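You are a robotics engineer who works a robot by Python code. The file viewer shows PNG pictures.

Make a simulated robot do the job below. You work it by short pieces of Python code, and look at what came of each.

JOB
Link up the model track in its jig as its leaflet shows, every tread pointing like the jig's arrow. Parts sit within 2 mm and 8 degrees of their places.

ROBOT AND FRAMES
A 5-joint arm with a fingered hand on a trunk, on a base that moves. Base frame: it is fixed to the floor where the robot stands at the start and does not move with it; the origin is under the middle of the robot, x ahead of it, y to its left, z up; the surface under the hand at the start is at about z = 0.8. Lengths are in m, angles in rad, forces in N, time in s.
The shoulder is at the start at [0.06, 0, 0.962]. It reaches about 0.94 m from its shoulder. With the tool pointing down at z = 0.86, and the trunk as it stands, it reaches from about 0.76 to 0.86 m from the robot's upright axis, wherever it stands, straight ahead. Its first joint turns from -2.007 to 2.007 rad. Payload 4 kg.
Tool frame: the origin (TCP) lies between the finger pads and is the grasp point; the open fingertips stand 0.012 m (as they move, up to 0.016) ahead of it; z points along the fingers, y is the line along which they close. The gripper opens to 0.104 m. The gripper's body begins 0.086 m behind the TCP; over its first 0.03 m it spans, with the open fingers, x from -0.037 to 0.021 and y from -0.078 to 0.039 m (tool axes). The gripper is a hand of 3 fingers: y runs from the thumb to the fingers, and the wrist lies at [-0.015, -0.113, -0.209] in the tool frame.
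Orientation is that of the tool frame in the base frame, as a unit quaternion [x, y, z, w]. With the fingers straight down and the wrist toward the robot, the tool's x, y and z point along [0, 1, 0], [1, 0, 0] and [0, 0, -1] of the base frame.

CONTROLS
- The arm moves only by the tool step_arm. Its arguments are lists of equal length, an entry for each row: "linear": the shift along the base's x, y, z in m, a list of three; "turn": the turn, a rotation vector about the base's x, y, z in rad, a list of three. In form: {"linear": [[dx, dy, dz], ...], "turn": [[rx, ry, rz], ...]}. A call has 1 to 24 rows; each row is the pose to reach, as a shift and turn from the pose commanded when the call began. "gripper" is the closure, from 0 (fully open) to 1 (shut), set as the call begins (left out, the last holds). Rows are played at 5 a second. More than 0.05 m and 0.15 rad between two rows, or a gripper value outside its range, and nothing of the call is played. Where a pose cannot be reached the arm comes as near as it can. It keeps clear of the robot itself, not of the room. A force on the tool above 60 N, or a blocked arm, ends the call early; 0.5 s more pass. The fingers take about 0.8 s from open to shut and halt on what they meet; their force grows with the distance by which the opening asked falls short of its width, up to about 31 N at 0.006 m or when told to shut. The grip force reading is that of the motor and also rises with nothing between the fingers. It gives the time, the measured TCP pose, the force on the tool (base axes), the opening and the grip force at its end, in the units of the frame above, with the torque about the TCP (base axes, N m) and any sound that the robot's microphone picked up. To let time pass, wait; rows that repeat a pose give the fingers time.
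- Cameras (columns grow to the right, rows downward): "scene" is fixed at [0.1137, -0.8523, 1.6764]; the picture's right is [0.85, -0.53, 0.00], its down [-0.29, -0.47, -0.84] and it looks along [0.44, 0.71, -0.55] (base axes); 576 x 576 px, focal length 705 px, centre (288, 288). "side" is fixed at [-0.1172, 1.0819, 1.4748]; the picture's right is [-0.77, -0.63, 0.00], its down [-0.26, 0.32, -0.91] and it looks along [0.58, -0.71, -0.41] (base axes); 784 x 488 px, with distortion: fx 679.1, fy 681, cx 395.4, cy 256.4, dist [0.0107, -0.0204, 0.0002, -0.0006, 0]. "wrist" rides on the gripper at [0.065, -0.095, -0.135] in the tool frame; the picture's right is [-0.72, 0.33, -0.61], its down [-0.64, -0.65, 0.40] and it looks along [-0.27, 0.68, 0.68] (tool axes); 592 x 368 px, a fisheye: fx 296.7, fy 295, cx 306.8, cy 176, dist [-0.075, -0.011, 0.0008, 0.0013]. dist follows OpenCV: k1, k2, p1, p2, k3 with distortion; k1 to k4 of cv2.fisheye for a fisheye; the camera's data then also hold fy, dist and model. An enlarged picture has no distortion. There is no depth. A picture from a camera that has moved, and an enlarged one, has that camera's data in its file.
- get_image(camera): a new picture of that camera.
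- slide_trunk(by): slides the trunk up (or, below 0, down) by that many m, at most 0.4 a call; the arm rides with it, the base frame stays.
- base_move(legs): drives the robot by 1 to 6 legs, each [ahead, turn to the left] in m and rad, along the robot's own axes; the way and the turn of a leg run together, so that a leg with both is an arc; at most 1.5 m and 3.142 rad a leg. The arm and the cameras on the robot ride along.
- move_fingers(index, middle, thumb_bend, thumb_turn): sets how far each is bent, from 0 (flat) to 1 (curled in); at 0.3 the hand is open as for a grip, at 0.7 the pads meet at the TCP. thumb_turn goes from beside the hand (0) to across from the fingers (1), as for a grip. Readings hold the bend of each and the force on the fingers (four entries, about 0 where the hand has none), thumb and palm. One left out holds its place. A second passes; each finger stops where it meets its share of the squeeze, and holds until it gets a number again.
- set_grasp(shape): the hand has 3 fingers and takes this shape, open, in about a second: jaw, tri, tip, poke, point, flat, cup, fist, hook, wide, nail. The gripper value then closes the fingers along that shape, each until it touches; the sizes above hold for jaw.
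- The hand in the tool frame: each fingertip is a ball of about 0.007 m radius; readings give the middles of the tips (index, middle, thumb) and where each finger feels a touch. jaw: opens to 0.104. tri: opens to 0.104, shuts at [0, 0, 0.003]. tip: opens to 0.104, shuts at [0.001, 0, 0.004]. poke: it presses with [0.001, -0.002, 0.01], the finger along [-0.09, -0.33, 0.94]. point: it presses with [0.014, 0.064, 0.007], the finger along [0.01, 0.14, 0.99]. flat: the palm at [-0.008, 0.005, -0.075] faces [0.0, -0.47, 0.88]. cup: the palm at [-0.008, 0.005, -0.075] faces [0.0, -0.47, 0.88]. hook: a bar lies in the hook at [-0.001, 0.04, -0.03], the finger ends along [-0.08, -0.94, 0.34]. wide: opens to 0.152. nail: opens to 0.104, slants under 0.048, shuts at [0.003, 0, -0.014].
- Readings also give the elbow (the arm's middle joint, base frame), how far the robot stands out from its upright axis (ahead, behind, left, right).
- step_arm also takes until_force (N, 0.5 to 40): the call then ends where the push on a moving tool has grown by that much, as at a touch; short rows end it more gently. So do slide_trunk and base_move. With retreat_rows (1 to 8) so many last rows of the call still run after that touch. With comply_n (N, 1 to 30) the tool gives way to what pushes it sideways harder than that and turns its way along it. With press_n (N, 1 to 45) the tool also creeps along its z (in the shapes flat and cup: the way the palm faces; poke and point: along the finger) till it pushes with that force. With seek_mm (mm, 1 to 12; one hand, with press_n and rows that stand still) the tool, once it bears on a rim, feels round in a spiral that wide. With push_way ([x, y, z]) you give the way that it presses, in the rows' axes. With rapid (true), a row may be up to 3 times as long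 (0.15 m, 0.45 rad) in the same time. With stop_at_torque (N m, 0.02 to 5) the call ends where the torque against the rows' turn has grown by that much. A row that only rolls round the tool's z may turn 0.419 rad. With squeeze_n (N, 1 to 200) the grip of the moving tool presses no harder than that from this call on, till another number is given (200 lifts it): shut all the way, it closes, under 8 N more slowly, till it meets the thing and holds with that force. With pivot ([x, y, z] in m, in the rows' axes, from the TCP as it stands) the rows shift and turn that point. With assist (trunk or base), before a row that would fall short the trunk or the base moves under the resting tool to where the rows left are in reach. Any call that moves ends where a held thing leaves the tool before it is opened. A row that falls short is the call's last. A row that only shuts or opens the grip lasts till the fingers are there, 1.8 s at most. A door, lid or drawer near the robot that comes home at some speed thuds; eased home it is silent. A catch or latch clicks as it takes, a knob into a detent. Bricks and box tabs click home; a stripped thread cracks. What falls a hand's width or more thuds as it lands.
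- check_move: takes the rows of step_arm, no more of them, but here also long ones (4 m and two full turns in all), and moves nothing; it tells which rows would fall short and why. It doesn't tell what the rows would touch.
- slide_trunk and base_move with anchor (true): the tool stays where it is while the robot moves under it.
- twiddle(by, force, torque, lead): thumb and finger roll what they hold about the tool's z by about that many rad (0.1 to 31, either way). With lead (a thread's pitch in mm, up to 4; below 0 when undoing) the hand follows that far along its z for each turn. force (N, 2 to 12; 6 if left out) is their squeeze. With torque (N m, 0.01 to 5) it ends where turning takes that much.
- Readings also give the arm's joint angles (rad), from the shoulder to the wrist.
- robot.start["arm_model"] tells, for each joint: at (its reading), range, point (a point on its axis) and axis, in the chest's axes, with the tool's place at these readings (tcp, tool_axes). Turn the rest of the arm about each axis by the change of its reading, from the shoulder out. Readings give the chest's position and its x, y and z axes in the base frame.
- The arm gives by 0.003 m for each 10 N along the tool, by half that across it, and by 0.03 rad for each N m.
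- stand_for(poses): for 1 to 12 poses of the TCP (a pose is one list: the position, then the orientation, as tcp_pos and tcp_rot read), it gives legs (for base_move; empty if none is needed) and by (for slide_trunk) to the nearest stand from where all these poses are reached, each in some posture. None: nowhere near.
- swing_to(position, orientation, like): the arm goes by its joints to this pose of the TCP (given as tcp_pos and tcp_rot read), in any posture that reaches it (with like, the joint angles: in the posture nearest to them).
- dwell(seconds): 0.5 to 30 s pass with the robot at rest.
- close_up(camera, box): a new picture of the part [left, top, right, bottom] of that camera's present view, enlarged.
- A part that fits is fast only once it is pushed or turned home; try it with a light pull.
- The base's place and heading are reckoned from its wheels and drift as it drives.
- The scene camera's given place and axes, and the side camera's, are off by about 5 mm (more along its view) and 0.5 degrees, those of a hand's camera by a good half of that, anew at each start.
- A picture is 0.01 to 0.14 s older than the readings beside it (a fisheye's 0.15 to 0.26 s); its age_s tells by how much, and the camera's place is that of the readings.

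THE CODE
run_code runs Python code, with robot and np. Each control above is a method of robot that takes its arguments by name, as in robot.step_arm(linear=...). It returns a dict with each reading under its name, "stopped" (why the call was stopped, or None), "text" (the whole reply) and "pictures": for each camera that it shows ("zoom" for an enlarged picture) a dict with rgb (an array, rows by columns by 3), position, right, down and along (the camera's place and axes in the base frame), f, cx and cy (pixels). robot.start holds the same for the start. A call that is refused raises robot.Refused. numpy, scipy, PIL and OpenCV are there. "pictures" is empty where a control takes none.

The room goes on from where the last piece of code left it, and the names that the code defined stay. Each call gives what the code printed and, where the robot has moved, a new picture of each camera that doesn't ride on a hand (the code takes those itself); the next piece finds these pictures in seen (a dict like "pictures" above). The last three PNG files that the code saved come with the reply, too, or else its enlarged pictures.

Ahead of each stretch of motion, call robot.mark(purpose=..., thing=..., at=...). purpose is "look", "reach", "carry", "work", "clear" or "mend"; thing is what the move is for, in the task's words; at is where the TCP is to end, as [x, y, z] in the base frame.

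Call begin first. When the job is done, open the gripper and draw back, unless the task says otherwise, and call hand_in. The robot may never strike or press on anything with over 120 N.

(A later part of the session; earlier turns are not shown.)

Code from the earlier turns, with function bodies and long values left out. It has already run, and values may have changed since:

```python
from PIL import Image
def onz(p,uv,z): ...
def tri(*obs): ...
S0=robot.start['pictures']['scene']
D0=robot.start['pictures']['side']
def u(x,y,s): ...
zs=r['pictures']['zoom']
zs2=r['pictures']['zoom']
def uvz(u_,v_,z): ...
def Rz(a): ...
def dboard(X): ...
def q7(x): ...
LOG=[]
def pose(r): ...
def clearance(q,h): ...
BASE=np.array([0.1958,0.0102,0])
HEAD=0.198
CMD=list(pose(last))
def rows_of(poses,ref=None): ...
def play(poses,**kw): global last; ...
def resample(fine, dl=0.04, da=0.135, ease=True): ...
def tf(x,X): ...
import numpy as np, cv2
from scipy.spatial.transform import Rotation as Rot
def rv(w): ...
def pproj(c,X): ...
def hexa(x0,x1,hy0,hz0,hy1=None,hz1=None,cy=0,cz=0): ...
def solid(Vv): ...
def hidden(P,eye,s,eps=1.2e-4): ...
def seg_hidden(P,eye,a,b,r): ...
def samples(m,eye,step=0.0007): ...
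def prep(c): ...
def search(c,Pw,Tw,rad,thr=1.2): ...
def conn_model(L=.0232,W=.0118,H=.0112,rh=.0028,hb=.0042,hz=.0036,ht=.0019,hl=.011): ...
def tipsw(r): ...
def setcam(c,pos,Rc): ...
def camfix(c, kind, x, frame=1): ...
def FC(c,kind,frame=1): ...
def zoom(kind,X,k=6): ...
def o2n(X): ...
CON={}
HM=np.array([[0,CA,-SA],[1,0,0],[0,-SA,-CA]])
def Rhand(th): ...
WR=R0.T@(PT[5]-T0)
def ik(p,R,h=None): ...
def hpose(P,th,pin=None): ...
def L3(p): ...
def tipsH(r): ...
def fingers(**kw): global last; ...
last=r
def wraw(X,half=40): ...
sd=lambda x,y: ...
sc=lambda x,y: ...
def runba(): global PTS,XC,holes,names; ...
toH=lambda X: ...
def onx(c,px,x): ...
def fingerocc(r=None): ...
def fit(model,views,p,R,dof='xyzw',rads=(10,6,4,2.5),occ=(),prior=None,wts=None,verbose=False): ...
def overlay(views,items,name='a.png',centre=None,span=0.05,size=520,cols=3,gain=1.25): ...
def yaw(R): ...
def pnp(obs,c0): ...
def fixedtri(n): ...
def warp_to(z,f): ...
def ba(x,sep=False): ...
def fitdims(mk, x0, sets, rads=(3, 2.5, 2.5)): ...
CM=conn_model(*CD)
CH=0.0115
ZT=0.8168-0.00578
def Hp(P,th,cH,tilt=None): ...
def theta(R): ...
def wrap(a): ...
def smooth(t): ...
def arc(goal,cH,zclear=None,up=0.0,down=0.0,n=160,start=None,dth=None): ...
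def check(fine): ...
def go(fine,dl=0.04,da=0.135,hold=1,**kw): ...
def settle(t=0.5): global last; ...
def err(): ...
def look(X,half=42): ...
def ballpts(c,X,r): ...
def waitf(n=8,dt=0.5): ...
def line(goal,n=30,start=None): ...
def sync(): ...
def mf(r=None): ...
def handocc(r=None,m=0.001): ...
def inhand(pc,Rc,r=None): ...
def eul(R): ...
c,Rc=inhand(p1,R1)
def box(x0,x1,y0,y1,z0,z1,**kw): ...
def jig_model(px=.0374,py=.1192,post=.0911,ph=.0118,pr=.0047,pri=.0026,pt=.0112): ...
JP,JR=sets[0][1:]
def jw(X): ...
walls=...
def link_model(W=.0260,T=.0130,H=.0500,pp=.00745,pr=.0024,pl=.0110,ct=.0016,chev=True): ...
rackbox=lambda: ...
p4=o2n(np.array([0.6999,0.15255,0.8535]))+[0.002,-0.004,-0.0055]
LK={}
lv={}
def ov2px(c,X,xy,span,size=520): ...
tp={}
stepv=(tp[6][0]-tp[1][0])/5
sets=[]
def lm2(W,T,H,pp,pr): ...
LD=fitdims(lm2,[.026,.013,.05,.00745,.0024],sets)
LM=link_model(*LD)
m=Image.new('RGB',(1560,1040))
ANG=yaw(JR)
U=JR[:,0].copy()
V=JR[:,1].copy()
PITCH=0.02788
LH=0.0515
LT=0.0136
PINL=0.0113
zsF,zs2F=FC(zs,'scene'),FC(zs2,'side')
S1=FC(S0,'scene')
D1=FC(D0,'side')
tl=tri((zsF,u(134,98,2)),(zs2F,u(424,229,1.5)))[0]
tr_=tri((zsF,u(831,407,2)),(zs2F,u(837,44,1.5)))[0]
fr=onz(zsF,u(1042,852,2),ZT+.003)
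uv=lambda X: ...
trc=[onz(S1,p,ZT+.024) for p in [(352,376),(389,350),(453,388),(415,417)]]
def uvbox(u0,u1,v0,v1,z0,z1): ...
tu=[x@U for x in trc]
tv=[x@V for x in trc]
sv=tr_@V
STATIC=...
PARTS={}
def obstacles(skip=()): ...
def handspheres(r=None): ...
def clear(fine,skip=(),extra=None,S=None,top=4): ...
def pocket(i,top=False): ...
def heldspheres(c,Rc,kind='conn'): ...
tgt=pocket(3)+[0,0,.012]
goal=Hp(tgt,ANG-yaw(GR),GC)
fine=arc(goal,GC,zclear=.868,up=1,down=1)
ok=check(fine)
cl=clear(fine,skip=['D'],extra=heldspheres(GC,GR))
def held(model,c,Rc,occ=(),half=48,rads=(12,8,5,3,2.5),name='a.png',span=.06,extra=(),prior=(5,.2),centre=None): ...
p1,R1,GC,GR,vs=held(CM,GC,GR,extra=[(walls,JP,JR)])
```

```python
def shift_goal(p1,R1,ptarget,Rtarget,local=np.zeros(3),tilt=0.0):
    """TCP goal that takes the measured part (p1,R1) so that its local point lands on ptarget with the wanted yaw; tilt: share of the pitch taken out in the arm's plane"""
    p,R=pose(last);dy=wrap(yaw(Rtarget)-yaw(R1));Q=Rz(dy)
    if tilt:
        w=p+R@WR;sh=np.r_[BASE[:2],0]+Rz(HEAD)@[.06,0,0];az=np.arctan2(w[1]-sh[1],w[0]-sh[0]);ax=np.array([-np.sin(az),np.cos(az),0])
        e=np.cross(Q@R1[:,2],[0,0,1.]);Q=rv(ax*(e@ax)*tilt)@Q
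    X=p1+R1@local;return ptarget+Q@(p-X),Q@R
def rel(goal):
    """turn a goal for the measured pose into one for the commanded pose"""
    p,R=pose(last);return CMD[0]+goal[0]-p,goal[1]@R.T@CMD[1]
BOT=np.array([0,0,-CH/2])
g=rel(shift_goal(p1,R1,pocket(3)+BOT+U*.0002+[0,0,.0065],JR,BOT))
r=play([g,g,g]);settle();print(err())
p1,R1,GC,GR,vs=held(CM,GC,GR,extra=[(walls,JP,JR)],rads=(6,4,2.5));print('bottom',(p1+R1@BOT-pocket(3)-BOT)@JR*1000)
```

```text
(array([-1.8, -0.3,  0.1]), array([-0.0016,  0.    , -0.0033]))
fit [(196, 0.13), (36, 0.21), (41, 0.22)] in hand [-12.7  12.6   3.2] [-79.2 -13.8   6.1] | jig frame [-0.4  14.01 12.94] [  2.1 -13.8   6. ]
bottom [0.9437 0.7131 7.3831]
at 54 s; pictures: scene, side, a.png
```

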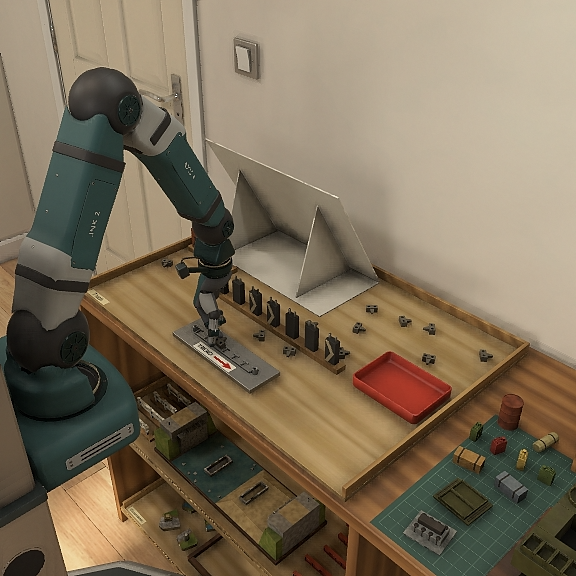

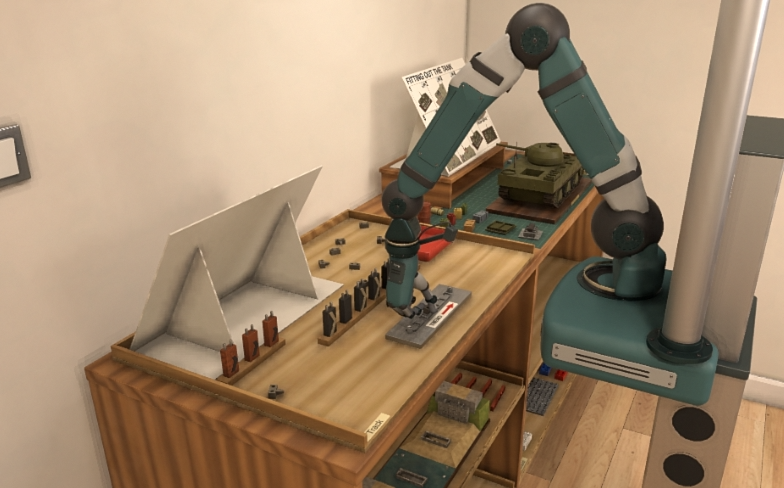

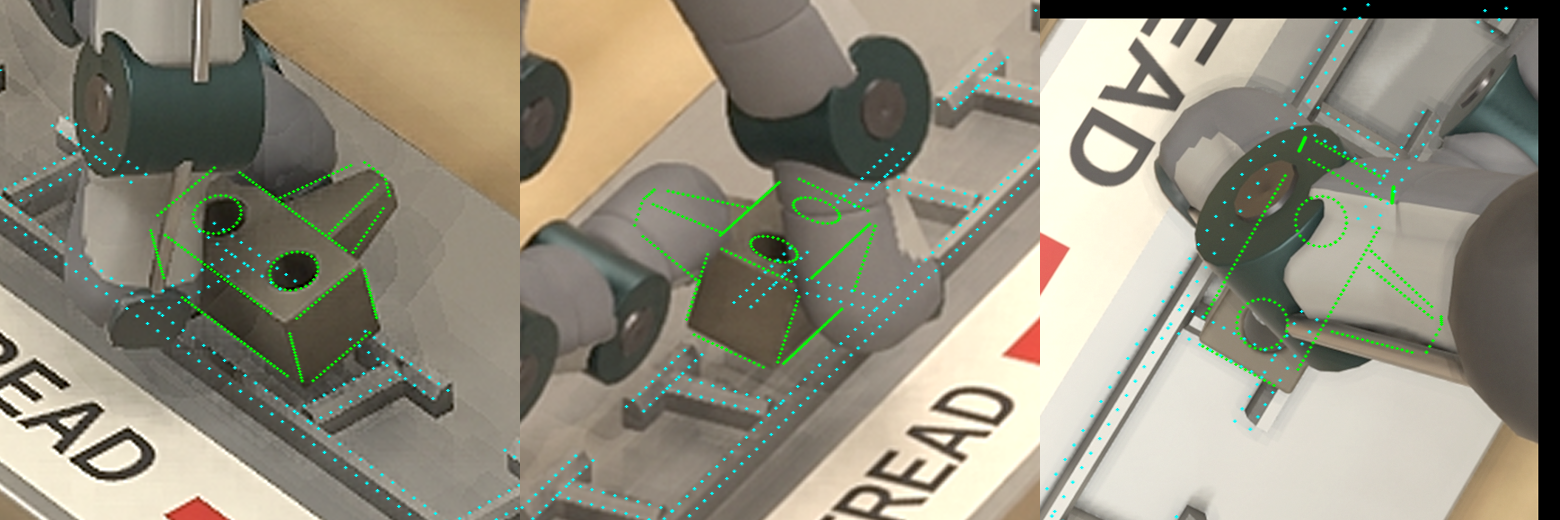

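```python
def score(model,views,p,R,occ=()):
    s=0;n=0
    for c in views:
        eye=R.T@(c['position']-p);P,T,W=samples(model,eye);Pw=P@R.T+p;ok=np.ones(len(P),bool)
        for o in occ:
            if isinstance(o,dict): ok&=~hidden((Pw-o['p'])@o['R'],o['R'].T@(c['position']-o['p']),o['s'],-3e-4)
            else: ok&=~seg_hidden(Pw,c['position'],*o)
        if ok.sum()<3: continue
        Pw,T,W=Pw[ok],T[ok],W[ok];q,nn,good,w=search(c,Pw,T@R.T,2.5);e=((pproj(c,Pw)-q)*nn).sum(1)*np.linalg.norm(eye)/c['f']*1000
        s+=(good*w*W*np.exp(-.5*(e/.18)**2)).sum();n+=W.sum()
    return s/max(n,1)
def mfit(model,views,p0,R0_,occ=(),n=8,sp=.001,sr=.05,dof='xyzabw',prior=(5,.2),rads=(7,4,2.5,2.5)):
    rng=np.random.default_rng(1);best=None;mask=np.array([c in dof for c in 'abw'])
    for i in range(n):
        p=p0+(rng.normal(size=3)*sp*[1,1,'z' in dof] if i else 0);R=rv(rng.normal(size=3)*sr*mask*(i>0))@R0_
        try: p,R,info=fit(model,views,p,R,dof=dof,rads=rads,occ=occ,prior=prior)
        except Exception as e: continue
        sc_=score(model,views,p,R,occ)
        if best is None or sc_>best[0]: best=(sc_,p,R,info)
    p,R,info=fit(model,views,best[1],best[2],dof=dof,rads=(2.5,2.5),occ=occ,prior=prior);return p,R,(round(score(model,views,p,R,occ),2),info)
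def held(model,c,Rc,occ=(),half=48,name='a.png',span=.06,extra=(),centre=None,guess=None,use=(0,1),**kw):
    p,R=CMD if USECMD else pose(last);p0=p+R@HM.T@c;R0_=R@HM.T@Rc
    if guess is not None: p0,R0_=guess
    vs=look(p0 if centre is None else centre,half)
    p1,R1,info=mfit(model,[vs[i] for i in use],p0,R0_,occ=handocc()+list(occ),**kw)
    M=HM@R.T;c1,Rc1=M@(p1-p),M@R1;print('fit',info,'in hand',(c1*1000).round(1),eul(Rc1),'| jig frame',((p1-JP)@JR*1000).round(2),eul(JR.T@R1))
    overlay(vs,[(model,p1,R1)]+list(extra),centre=p0 if centre is None else centre,span=span,name=name);return p1,R1,c1,Rc1,vs
USECMD=False
import time;t=time.time()
p1,R1,GC,GR,vs=held(CM,GC,GR,extra=[(walls,JP,JR)]);print('bottom',(p1+R1@BOT-pocket(3)-BOT)@JR*1000,time.time()-t);print(last['fingertips'],last['finger forces'])
```

```text
fit (np.float64(0.73), [(241, 0.07), (38, 0.1)]) in hand [-13.7  12.6   3.3] [-81.7 -13.3   2.6] | jig frame [-0.52 13.03 13.01] [ -0.4 -13.3   2.5]
bottom [ 0.8051 -0.6662  7.4165] 4.952355146408081
[[0.0046, -0.0065, -0.0077], [-0.0094, -0.0121, -0.0487], [0.0267, -0.0102, -0.0014]] [3.1, 0.0, 0.1, 0.0, 3.0, 0.0]
at 54 s; pictures: a.png
```

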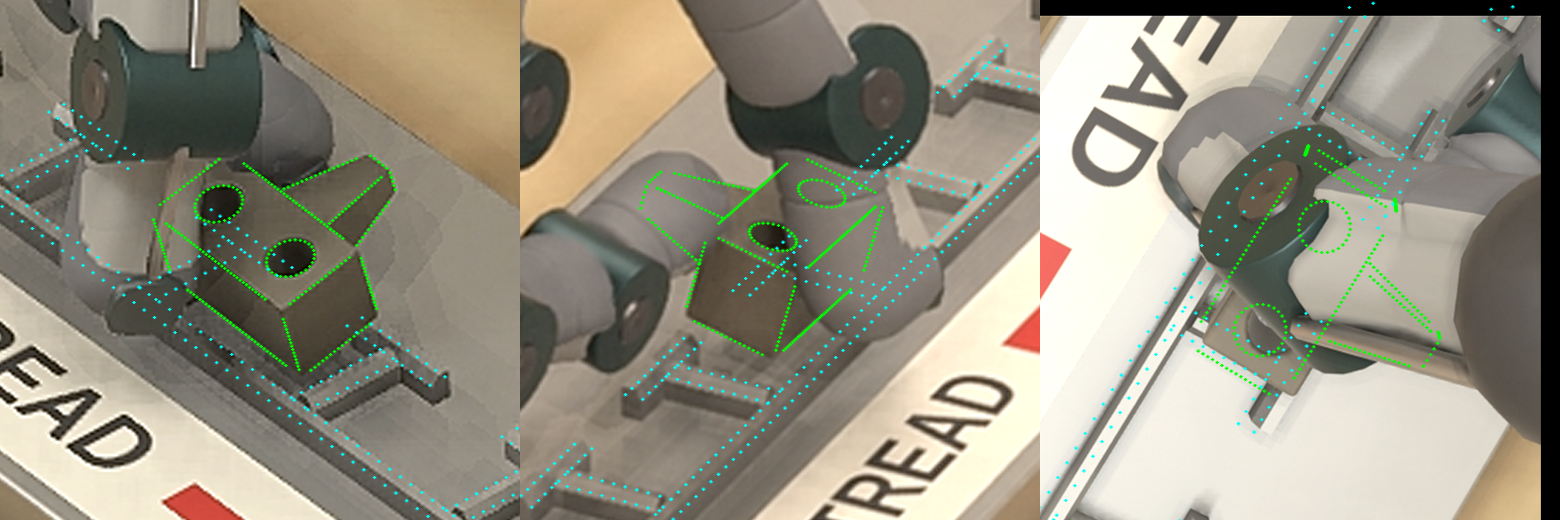

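```python
def zrows(d0,dzs,dR=None):
    p,R=CMD;return [(p+d0+[0,0,z],R if dR is None else dR@R) for z in dzs]
def play(poses,**kw):
    global last
    lin,trn=rows_of(poses)
    r=robot.step_arm(linear=lin,turn=trn,**kw);last=r;LOG.append(r)
    if r['stopped'] is None: CMD[:]=poses[-1]
    else: print('stopped:',r['stopped']);CMD[:]=pose(r)
    return r
d0=-U*.0006+V*.00065
r=play(zrows(d0,[-.002,-.004,-.0055,-.007,-.008,-.008]),until_force=2.5);print(r['text']);settle();print(mf(),last['finger forces'],tipsH(last))
p1,R1,GC2,GR2,vs=held(CM,GC,GR,extra=[(walls,JP,JR)],sr=.08);print('bottom',(p1+R1@BOT-pocket(3)-BOT)@JR*1000)
```

```text
stopped: stopped in row 3: the force on the tool changed by as much as was asked; the commanded pose now lies on the row's line, as far along as the tool got
clock: 54.7
tcp_pos: [0.5901, 0.146, 0.8277]
tcp_rot: [-0.021, 0.948, -0.318, 0.007]
ft_force: [-0.4, -0.5, 0.3]
moment: [0.01, 0.0, 0.01]
grip_width: 0.0114
grasp_force: 0.1
shape: fingers
bend: [0.78, 0.95, 0.48, 0.86]
finger forces: [0.0, 0.0, 0.0, 0.1, 0.0, 0.0]
fingertips: [[0.005, -0.0102, -0.0083], [-0.0094, -0.0121, -0.0487], [0.0303, -0.0122, -0.002]]
joint angles: [-0.23, 0.424, 0.0, 2.187, 0.0, 0.532, -1.187]
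elbow: [0.4118, 0.092, 1.3488]
joints allow a turn about the tool's z of: [0.0, 0.0]
trunk travel left (down, up): [-0.568, 0.422]
robot x, y, heading: [0.1948, 0.0146, 0.205]
stands out: [0.489, 0.286, 0.326, 0.326]
chest position: [0.1943, 0.0092, 1.0557]
chest axes: [[0.9803, 0.1976, 0.0], [-0.1976, 0.9803, -0.0001], [0.0, 0.0001, 1.0]]
stopped in row 3: the force on the tool changed by as much as was asked; the commanded pose now lies on the row's line, as far along as the tool got
[-0.27  0.45  0.61] [1.1, 0.1, 0.0, 0.0, 0.7, 0.1] [[ -0.7391   5.1      9.3217]
 [ 19.6435  -9.4     46.1761]
 [-13.6187  26.3      9.5105]]
fit (np.float64(0.63), [(220, 0.08), (41, 0.12)]) in hand [-15.5  12.2   3.1] [-68.6 -14.7 -11.3] | jig frame [ 1.67 11.65  8.52] [ 12.7 -14.6 -11.3]
bottom [ 3.3094 -3.0786  3.0695]
at 56 s; pictures: scene, side, a.png
```

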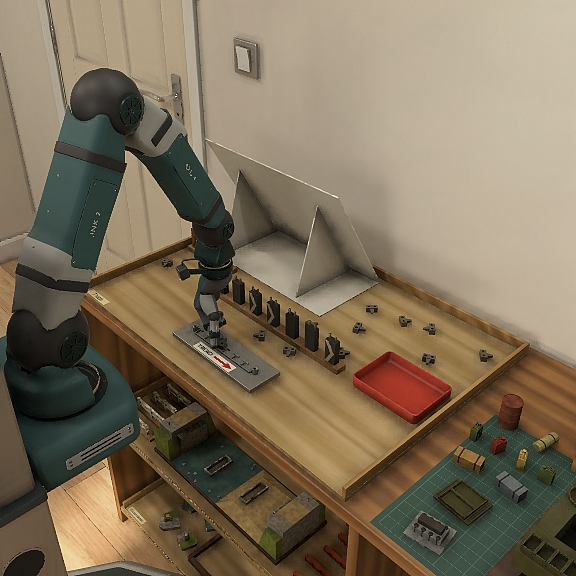

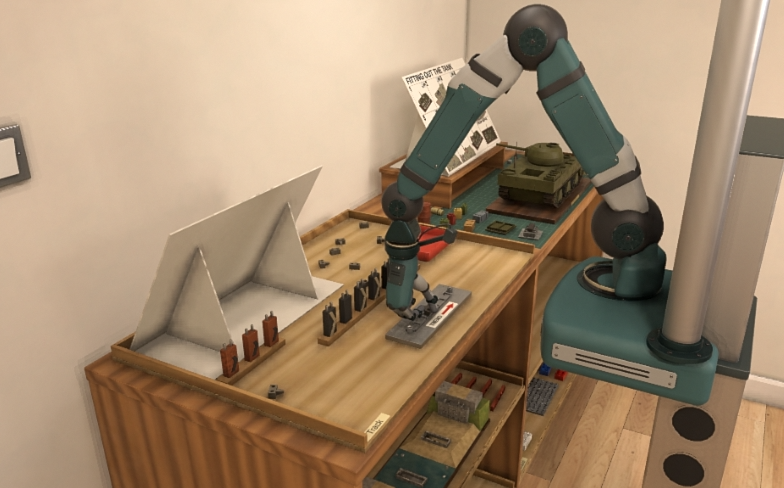

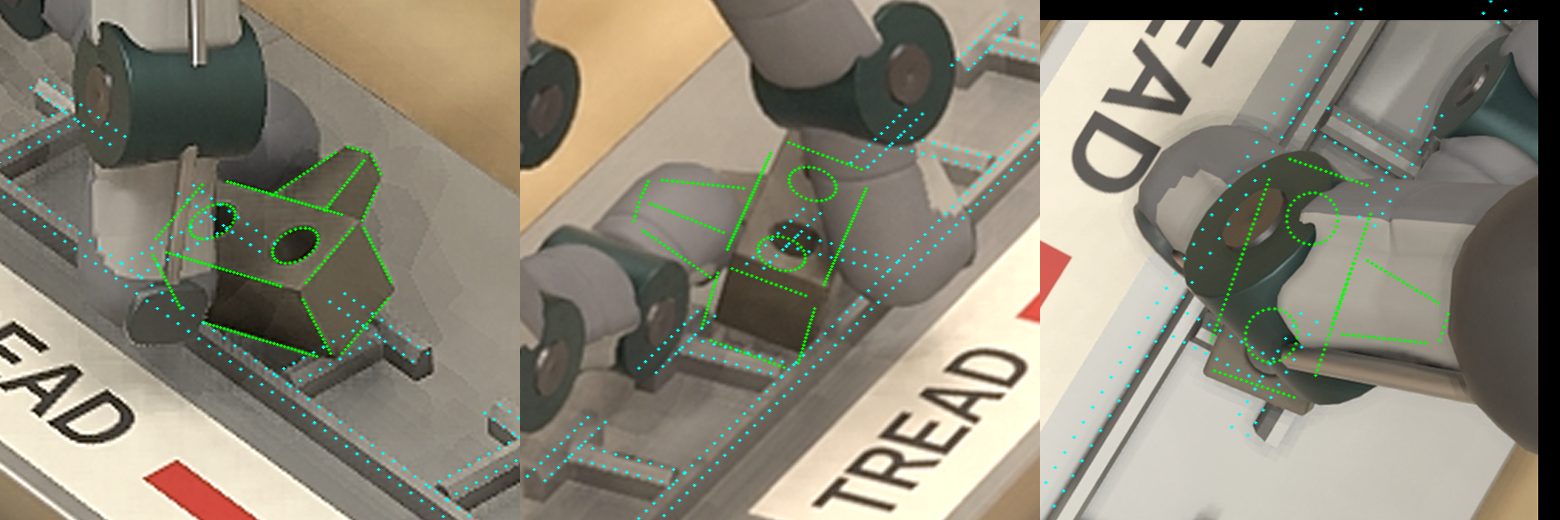

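```python
settle();print(last['text']);print(tipsH(last))
vs=look(p1,48)
p1,R1,info=mfit(CM,vs[:2],p1+U*-.001+V*.001+[0,0,.001],R1,occ=handocc(),n=20,sp=.0015,sr=.08);print(info,((p1-pocket(3))@JR*1000).round(2),eul(JR.T@R1))
overlay(vs[:2],[],centre=pocket(3)+V*.008,span=.07,size=780,name='a.png')
overlay(vs[:2],[(CM,p1,R1)],centre=pocket(3)+V*.008,span=.07,size=780,name='b.png')
```

```text
clock: 56.0
tcp_pos: [0.5912, 0.1461, 0.8273]
tcp_rot: [-0.021, 0.948, -0.318, 0.007]
ft_force: [-0.2, 0.7, 0.7]
mean force: [0.46, -0.31, 0.23]
moment: [0.03, 0.0, 0.02]
grip_width: 0.0101
grasp_force: 1.0
shape: fingers
bend: [0.77, 0.95, 0.64, 0.86]
finger forces: [0.8, 0.0, 0.0, 0.0, 0.9, 0.0]
fingertips: [[0.0052, -0.0073, -0.0075], [-0.0094, -0.0121, -0.0487], [0.0255, -0.0195, 0.0023]]
touch: [[0.0082, -0.0119, 0.0003], -, [0.0192, -0.0167, 0.0035]]
joint angles: [-0.227, 0.424, 0.0, 2.187, 0.0, 0.532, -1.189]
elbow: [0.412, 0.0942, 1.3494]
trunk travel left (down, up): [-0.568, 0.422]
robot x, y, heading: [0.1948, 0.0146, 0.205]
stands out: [0.489, 0.286, 0.326, 0.326]
chest position: [0.1942, 0.0092, 1.0557]
chest axes: [[0.9803, 0.1976, 0.0], [-0.1976, 0.9803, -0.0001], [0.0, 0.0001, 1.0]]
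[[ -1.3168   5.2     10.383 ]
 [ 19.6435  -9.4     46.1761]
 [-16.9579  25.5      9.898 ]]
(np.float64(0.73), [(217, 0.08), (115, 0.12)]) [ 1.12 -5.82  4.64] [ 17.4 -16.9 -13.6]
at 56 s; pictures: scene, side, a.png, b.png
```

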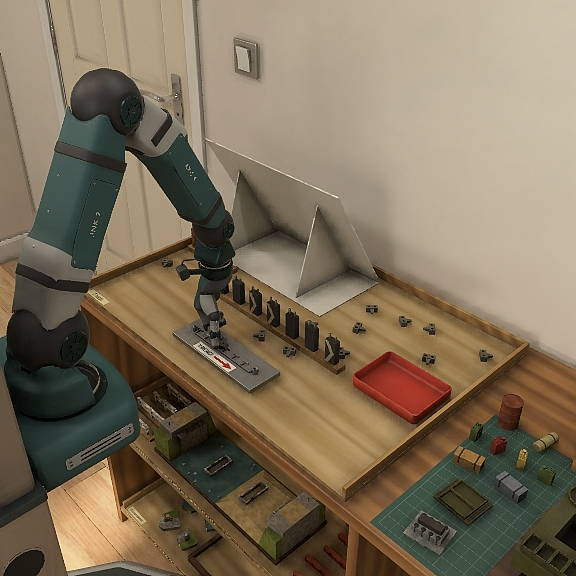

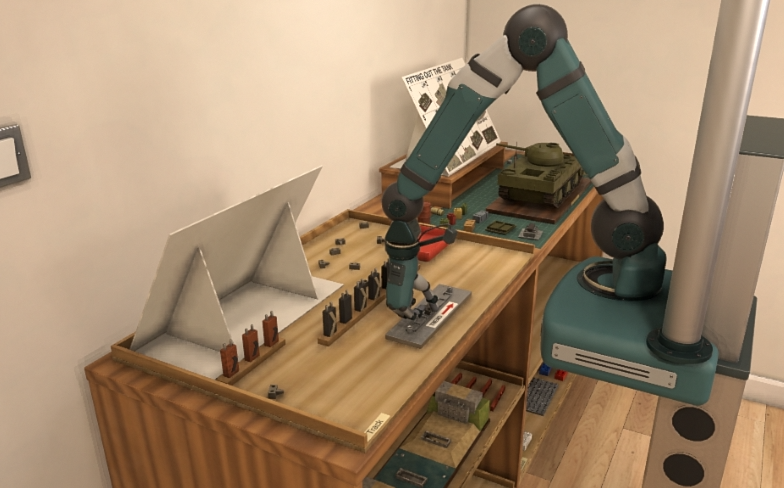

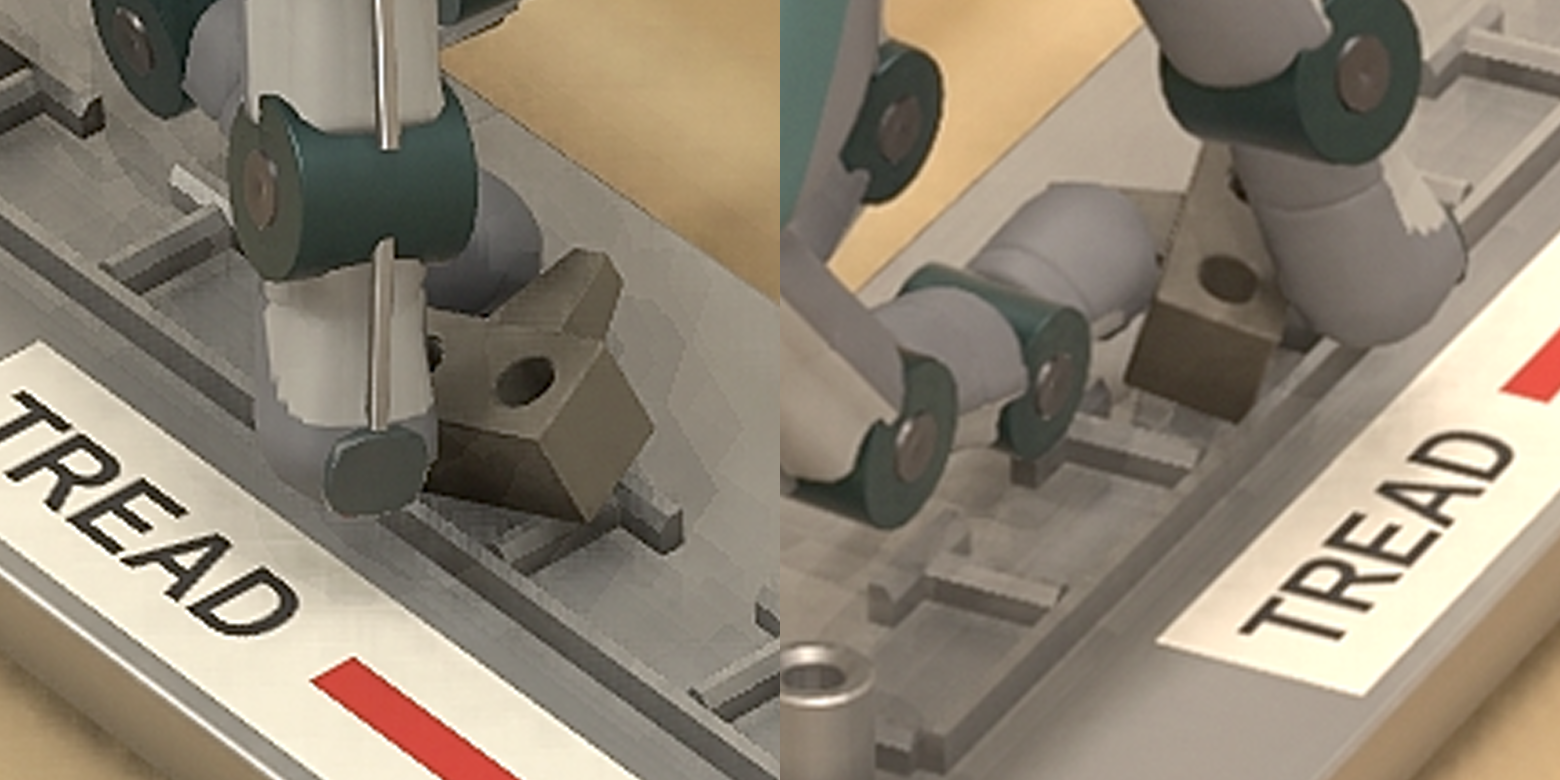

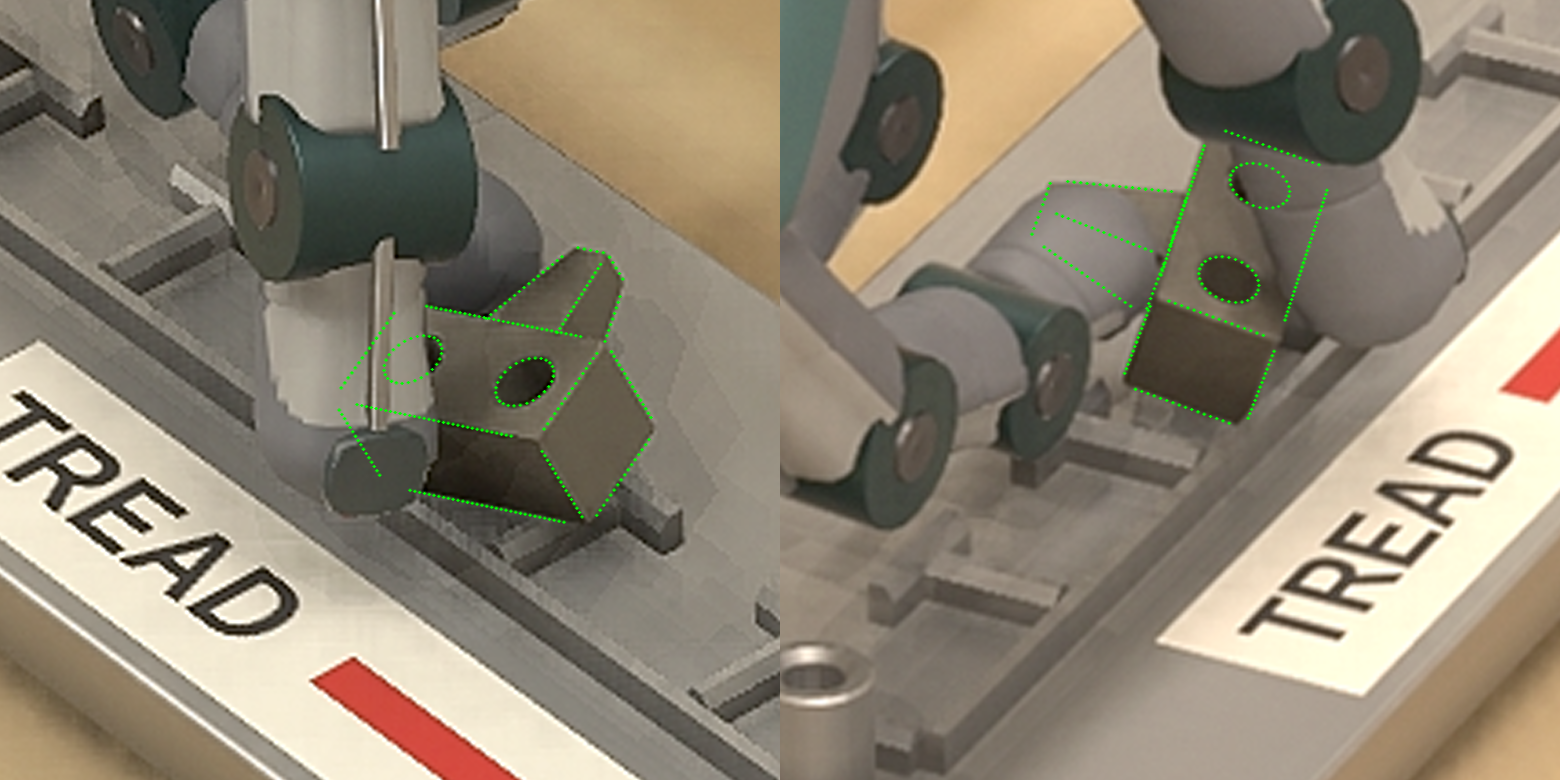

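```python
tb=pocket(3)+BOT+[0,0,.0062]
goal=rel(shift_goal(p1,R1,tb,JR,BOT))
robot.mark(purpose='mend',thing='track connector',at=L3(goal[0]))
up=(CMD[0]+[0,0,.002],CMD[1]);fine=line(goal,start=up)
rows=[up]+[fine[i] for i in (7,15,22,29,29)]
r=play(rows);settle();print(mf(),last['finger forces'],tipsH(last)[[0,2]].round(1).tolist())
Q=Rz(wrap(ANG-yaw(R1)));gp=(tb-Q@R1@BOT,Q@R1)
p1,R1,GC,GR,vs=held(CM,GC,GR,extra=[(walls,JP,JR)],guess=gp,n=12,sr=.08,sp=.0015);print('bottom',(p1+R1@BOT-pocket(3)-BOT)@JR*1000)
```

```text
stopped: stopped in row 2: the held thing left the tool; the commanded pose is now the measured one
[-0.06  0.11  0.19] [0.2, 0.1, 0.0, 0.0, 0.0, 0.0] [[-1.3, 5.2, 10.4], [-17.6, 23.1, 9.9]]
fit (np.float64(0.24), [(77, 0.23), (71, 0.23)]) in hand [-10.4  16.6   8.2] [-73.8 -24.4 -26.6] | jig frame [-2.13 17.3  13.32] [  7.6 -24.4 -26.7]
bottom [0.3199 1.0775 8.6427]
at 58 s; pictures: scene, side, a.png
```

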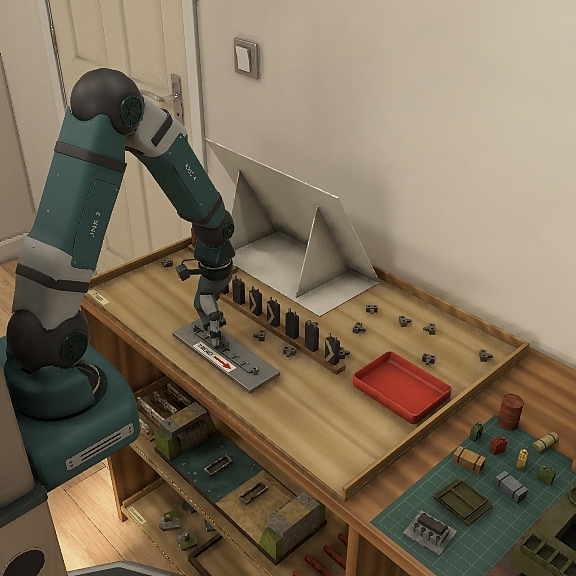

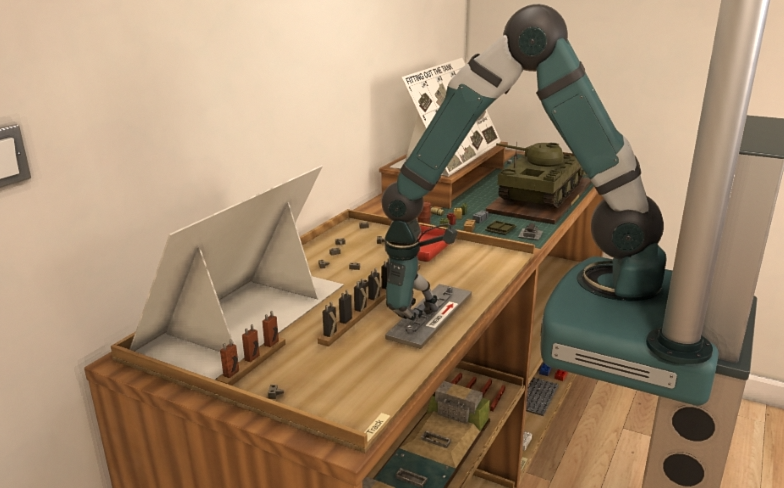

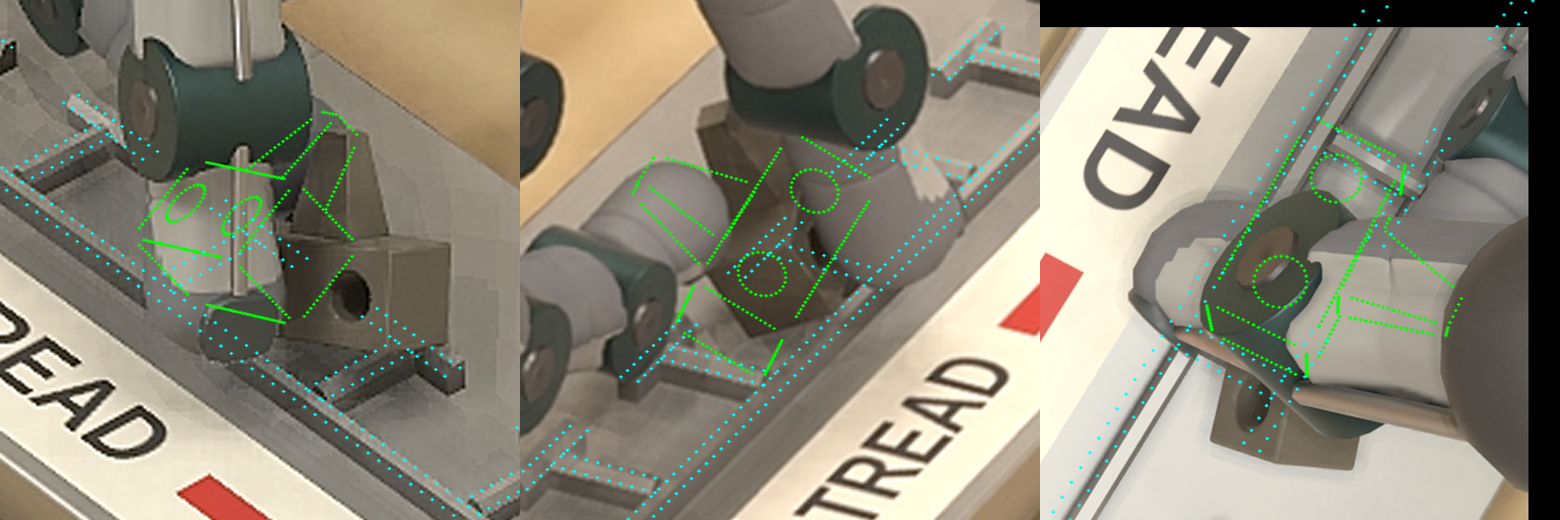

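```python
settle();print(last['fingertips'],last['finger forces'],last.get('touch'))
vs=look(pocket(3),55)
best=None
for pit in (-55,-70,-85):
    for yw in (10,25):
        Rg=JR@Rot.from_euler('ZYX',[yw,pit,-12],degrees=True).as_matrix()
        pg_=pocket(3)+U*.002-V*.006+[0,0,.004]
        p,R,info=mfit(CM,vs[:2],pg_,Rg,occ=handocc(m=0),n=5,sp=.002,sr=.12,rads=(14,9,6,4,2.5),prior=(8,.5))
        print(pit,yw,info,((p-pocket(3))@JR*1000).round(1),eul(JR.T@R))
        if best is None or info[0]>best[2][0]: best=(p,R,info)
p1,R1,_=best
overlay(vs[:2],[],centre=pocket(3),span=.07,size=780,name='a.png')
overlay(vs,[(CM,p1,R1)],centre=pocket(3),span=.06,name='b.png');print(JR.T@R1)
```

```text
[[0.0052, -0.0073, -0.0075], [-0.0094, -0.0121, -0.0487], [0.0231, -0.02, 0.0027]] [0.2, 0.1, 0.0, 0.0, 0.0, 0.0] None
-55 10 (np.float64(0.66), [(233, 0.11), (78, 0.07)]) [ 2.  -8.1  5.4] [ 43.1 -59.  -31.1]
-55 25 (np.float64(0.66), [(233, 0.11), (78, 0.07)]) [ 2.  -8.1  5.4] [ 43.1 -59.  -31.1]
-70 10 (np.float64(0.66), [(233, 0.11), (78, 0.07)]) [ 2.  -8.1  5.4] [ 43.1 -59.  -31.1]
-70 25 (np.float64(0.66), [(233, 0.11), (78, 0.07)]) [ 2.  -8.1  5.4] [ 43.1 -59.  -31.1]
-85 10 (np.float64(0.66), [(233, 0.11), (79, 0.06)]) [ 2.  -8.1  5.4] [ 43.1 -59.  -31.2]
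-85 25 (np.float64(0.66), [(233, 0.11), (78, 0.07)]) [ 2.  -8.1  5.4] [ 43.1 -59.  -31.1]
[[ 0.3756 -0.2612 -0.8892]
 [ 0.3515  0.9279 -0.1241]
 [ 0.8575 -0.2659  0.4404]]
at 58 s; pictures: scene, side, a.png, b.png
```

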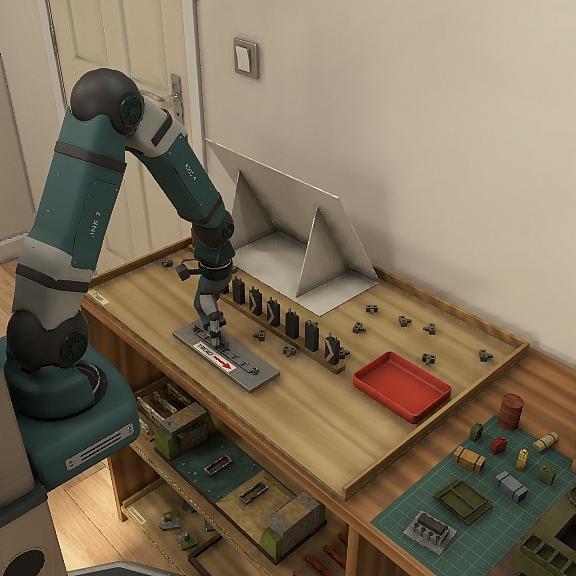

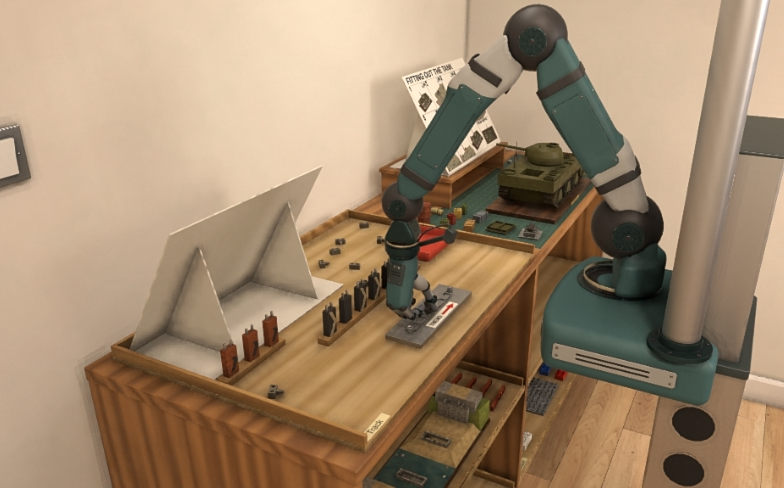

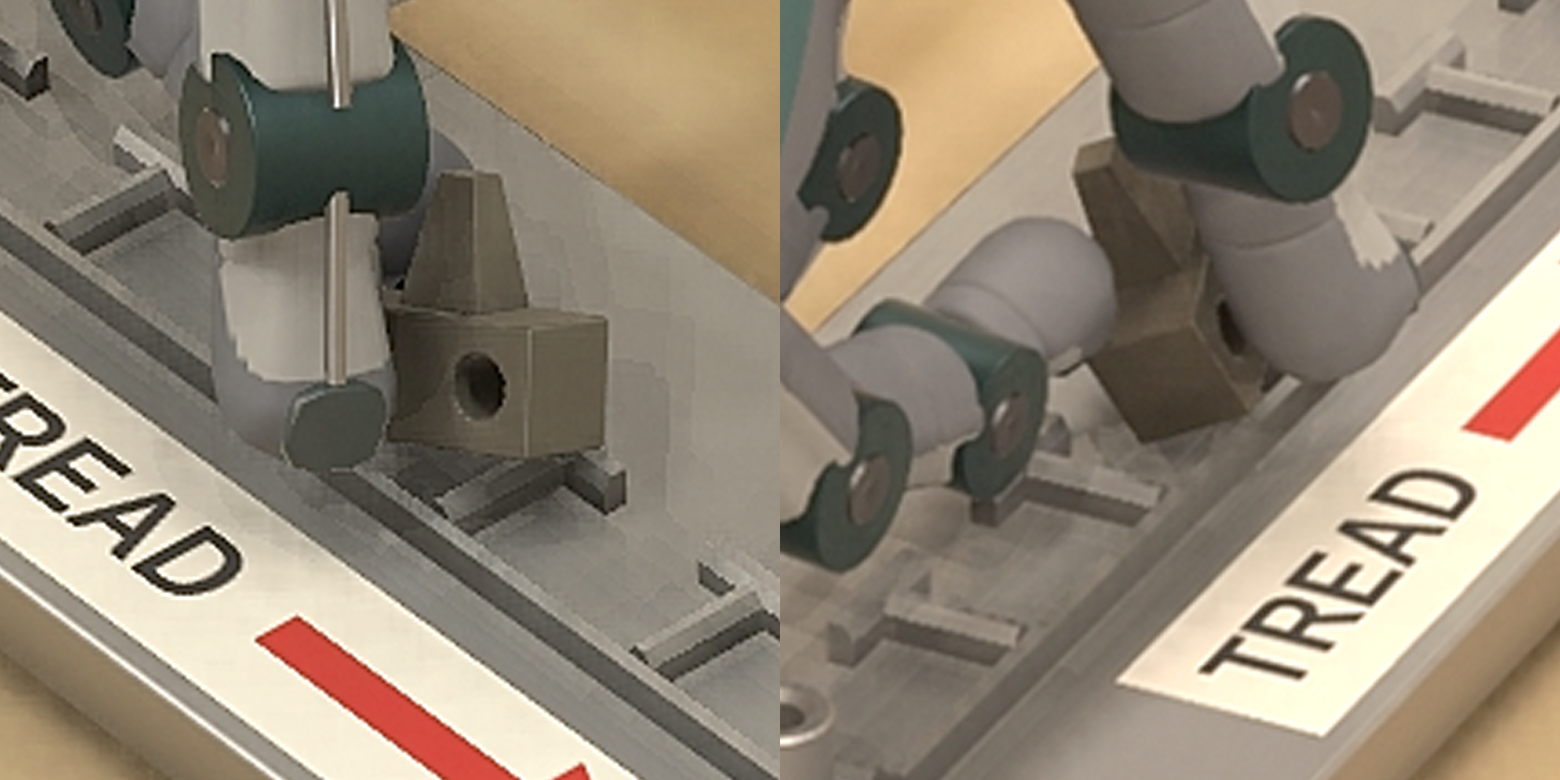

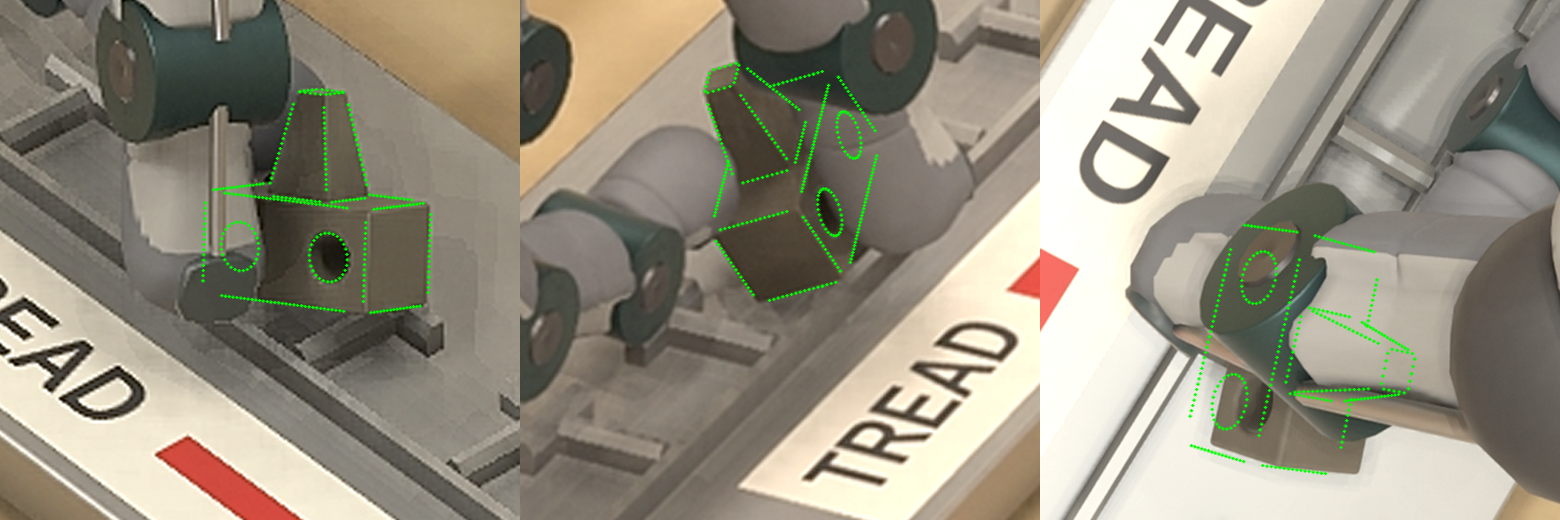

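```python
tw=tipsw(last);print('tips rel pocket',((tw-pocket(3))@JR*1000).round(1),'in part',((tw-p1)@R1*1000).round(1))
d=U*.010+V*-.0015
robot.mark(purpose='mend',thing='track connector',at=L3(CMD[0]+d))
p,R=CMD
r=play([(p+d*f+[0,0,.0012],R) for f in (.15,.35,.55,.75,.9,1,1)],until_force=4);settle();print(mf(),last['finger forces'],tipsH(last)[[0,2]].round(1).tolist())
vs=look(pocket(3),55)
overlay(vs[:2],[],centre=pocket(3),span=.07,size=780,name='a.png')
```

```text
tips rel pocket [[10.5 10.6  9.6]
 [28.1 29.2 45.4]
 [-9.7 -2.8  9.1]] in part [[ 13.4  14.1  -8. ]
 [ 57.2  17.2 -10.2]
 [  0.7   7.   11.4]]
[-0.28  0.43 -0.05] [0.5, 0.1, 0.1, 0.0, 0.4, 0.0] [[-3.6, 5.2, 12.2], [-22.1, 22.5, 12.7]]
at 60 s; pictures: scene, side, a.png
```

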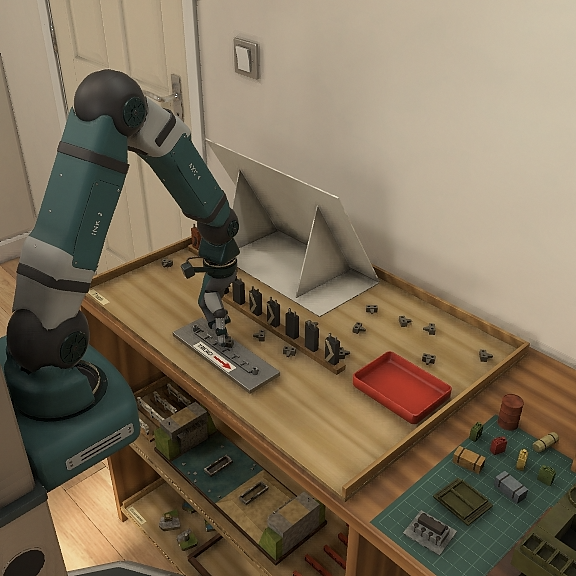

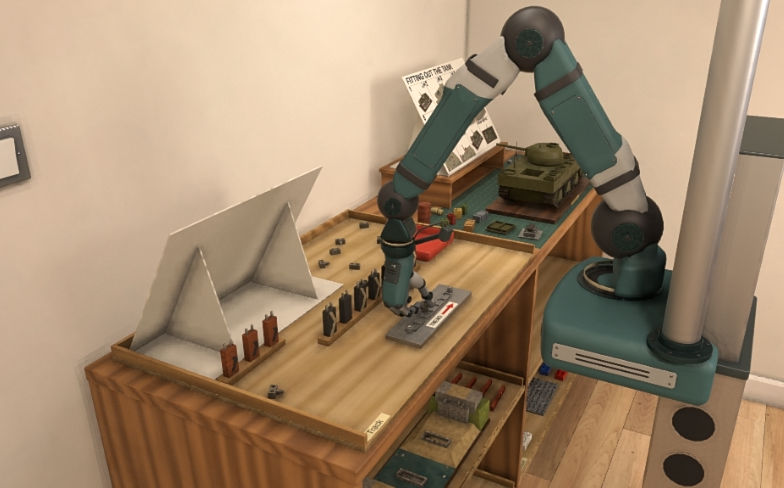

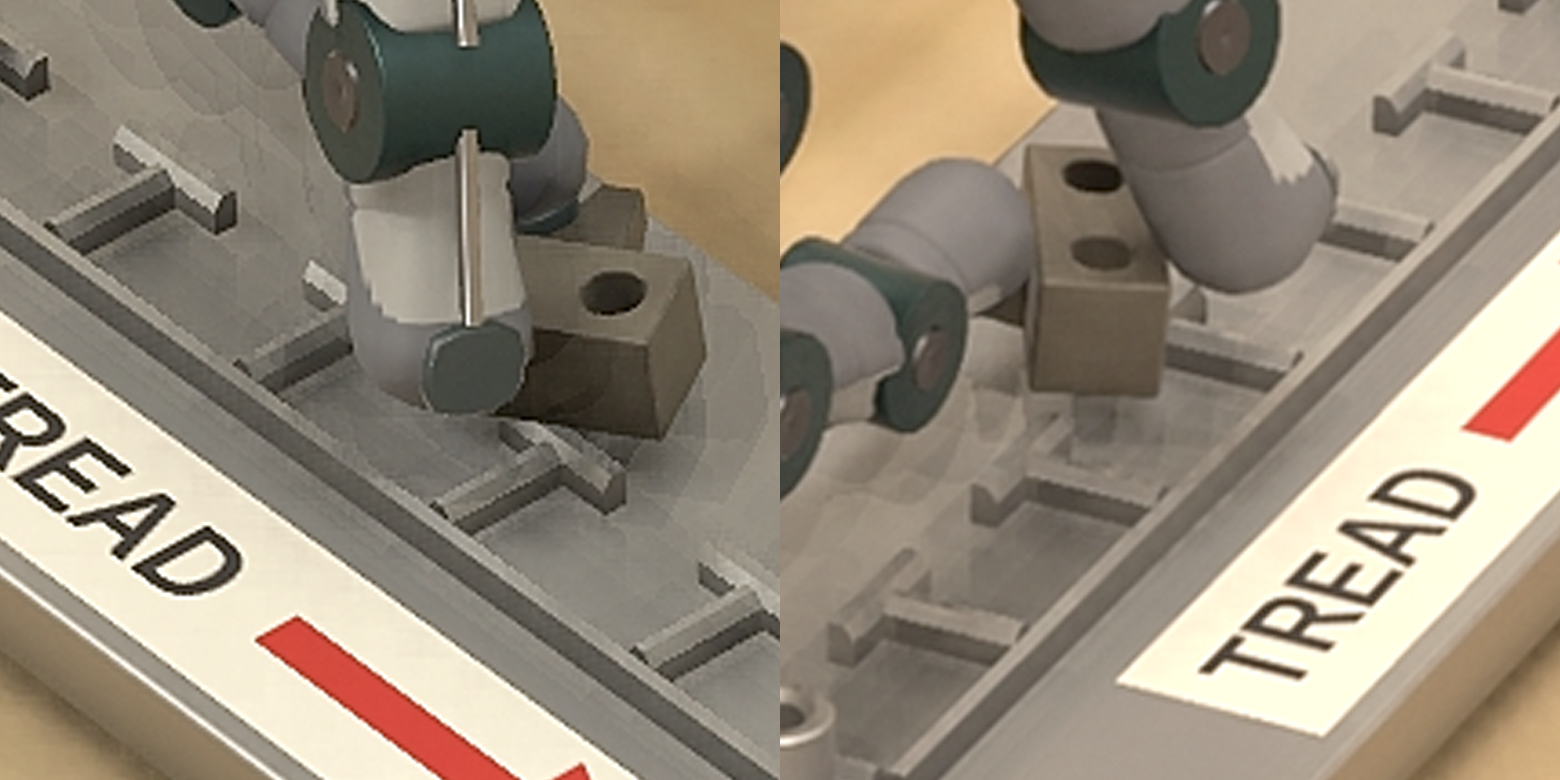

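```python
settle();print(last['finger forces'],last.get('touch'),tipsH(last)[[0,2]].round(1).tolist(),mf())
vs=look(pocket(3)+U*.012,55)
Rg=JR@Rot.from_euler('ZYX',[30,0,-8],degrees=True).as_matrix()
p1,R1,info=mfit(CM,vs[:2],pocket(3)+U*.012-V*.005+[0,0,.005],Rg,occ=handocc(m=0),n=10,sp=.002,sr=.12,rads=(14,9,6,4,2.5),prior=(8,.5))
print(info,((p1-pocket(3))@JR*1000).round(1),eul(JR.T@R1));tw=tipsw(last);print('tips in part',((tw-p1)@R1*1000).round(1))
print('lowest corners',[((p1+R1@np.array([x,y,-CH/2])-JP)@JR*1000).round(1).tolist() for x in(-.0059,.0059) for y in(-.01175,.01175)])
overlay(vs,[(CM,p1,R1),(walls,JP,JR)],centre=p1,span=.06,name='a.png')
```

```text
[0.0, 0.1, 0.0, 0.0, 0.1, 0.1] None [[-1.0, 5.0, 11.1], [-22.5, 22.9, 14.0]] [-0.2  -0.17  0.16]
(np.float64(0.69), [(175, 0.09), (196, 0.08)]) [13.4 -8.8  3.7] [41.  17.3  8.8]
tips in part [[ 12.4  10.7  10.5]
 [ 26.   19.4  50.5]
 [-15.2   9.6   5. ]]
lowest corners [[14.5, -8.1, 4.1], [0.1, 10.1, 7.5], [23.0, -0.8, 0.6], [8.6, 17.5, 4.0]]
at 61 s; pictures: scene, side, a.png
```

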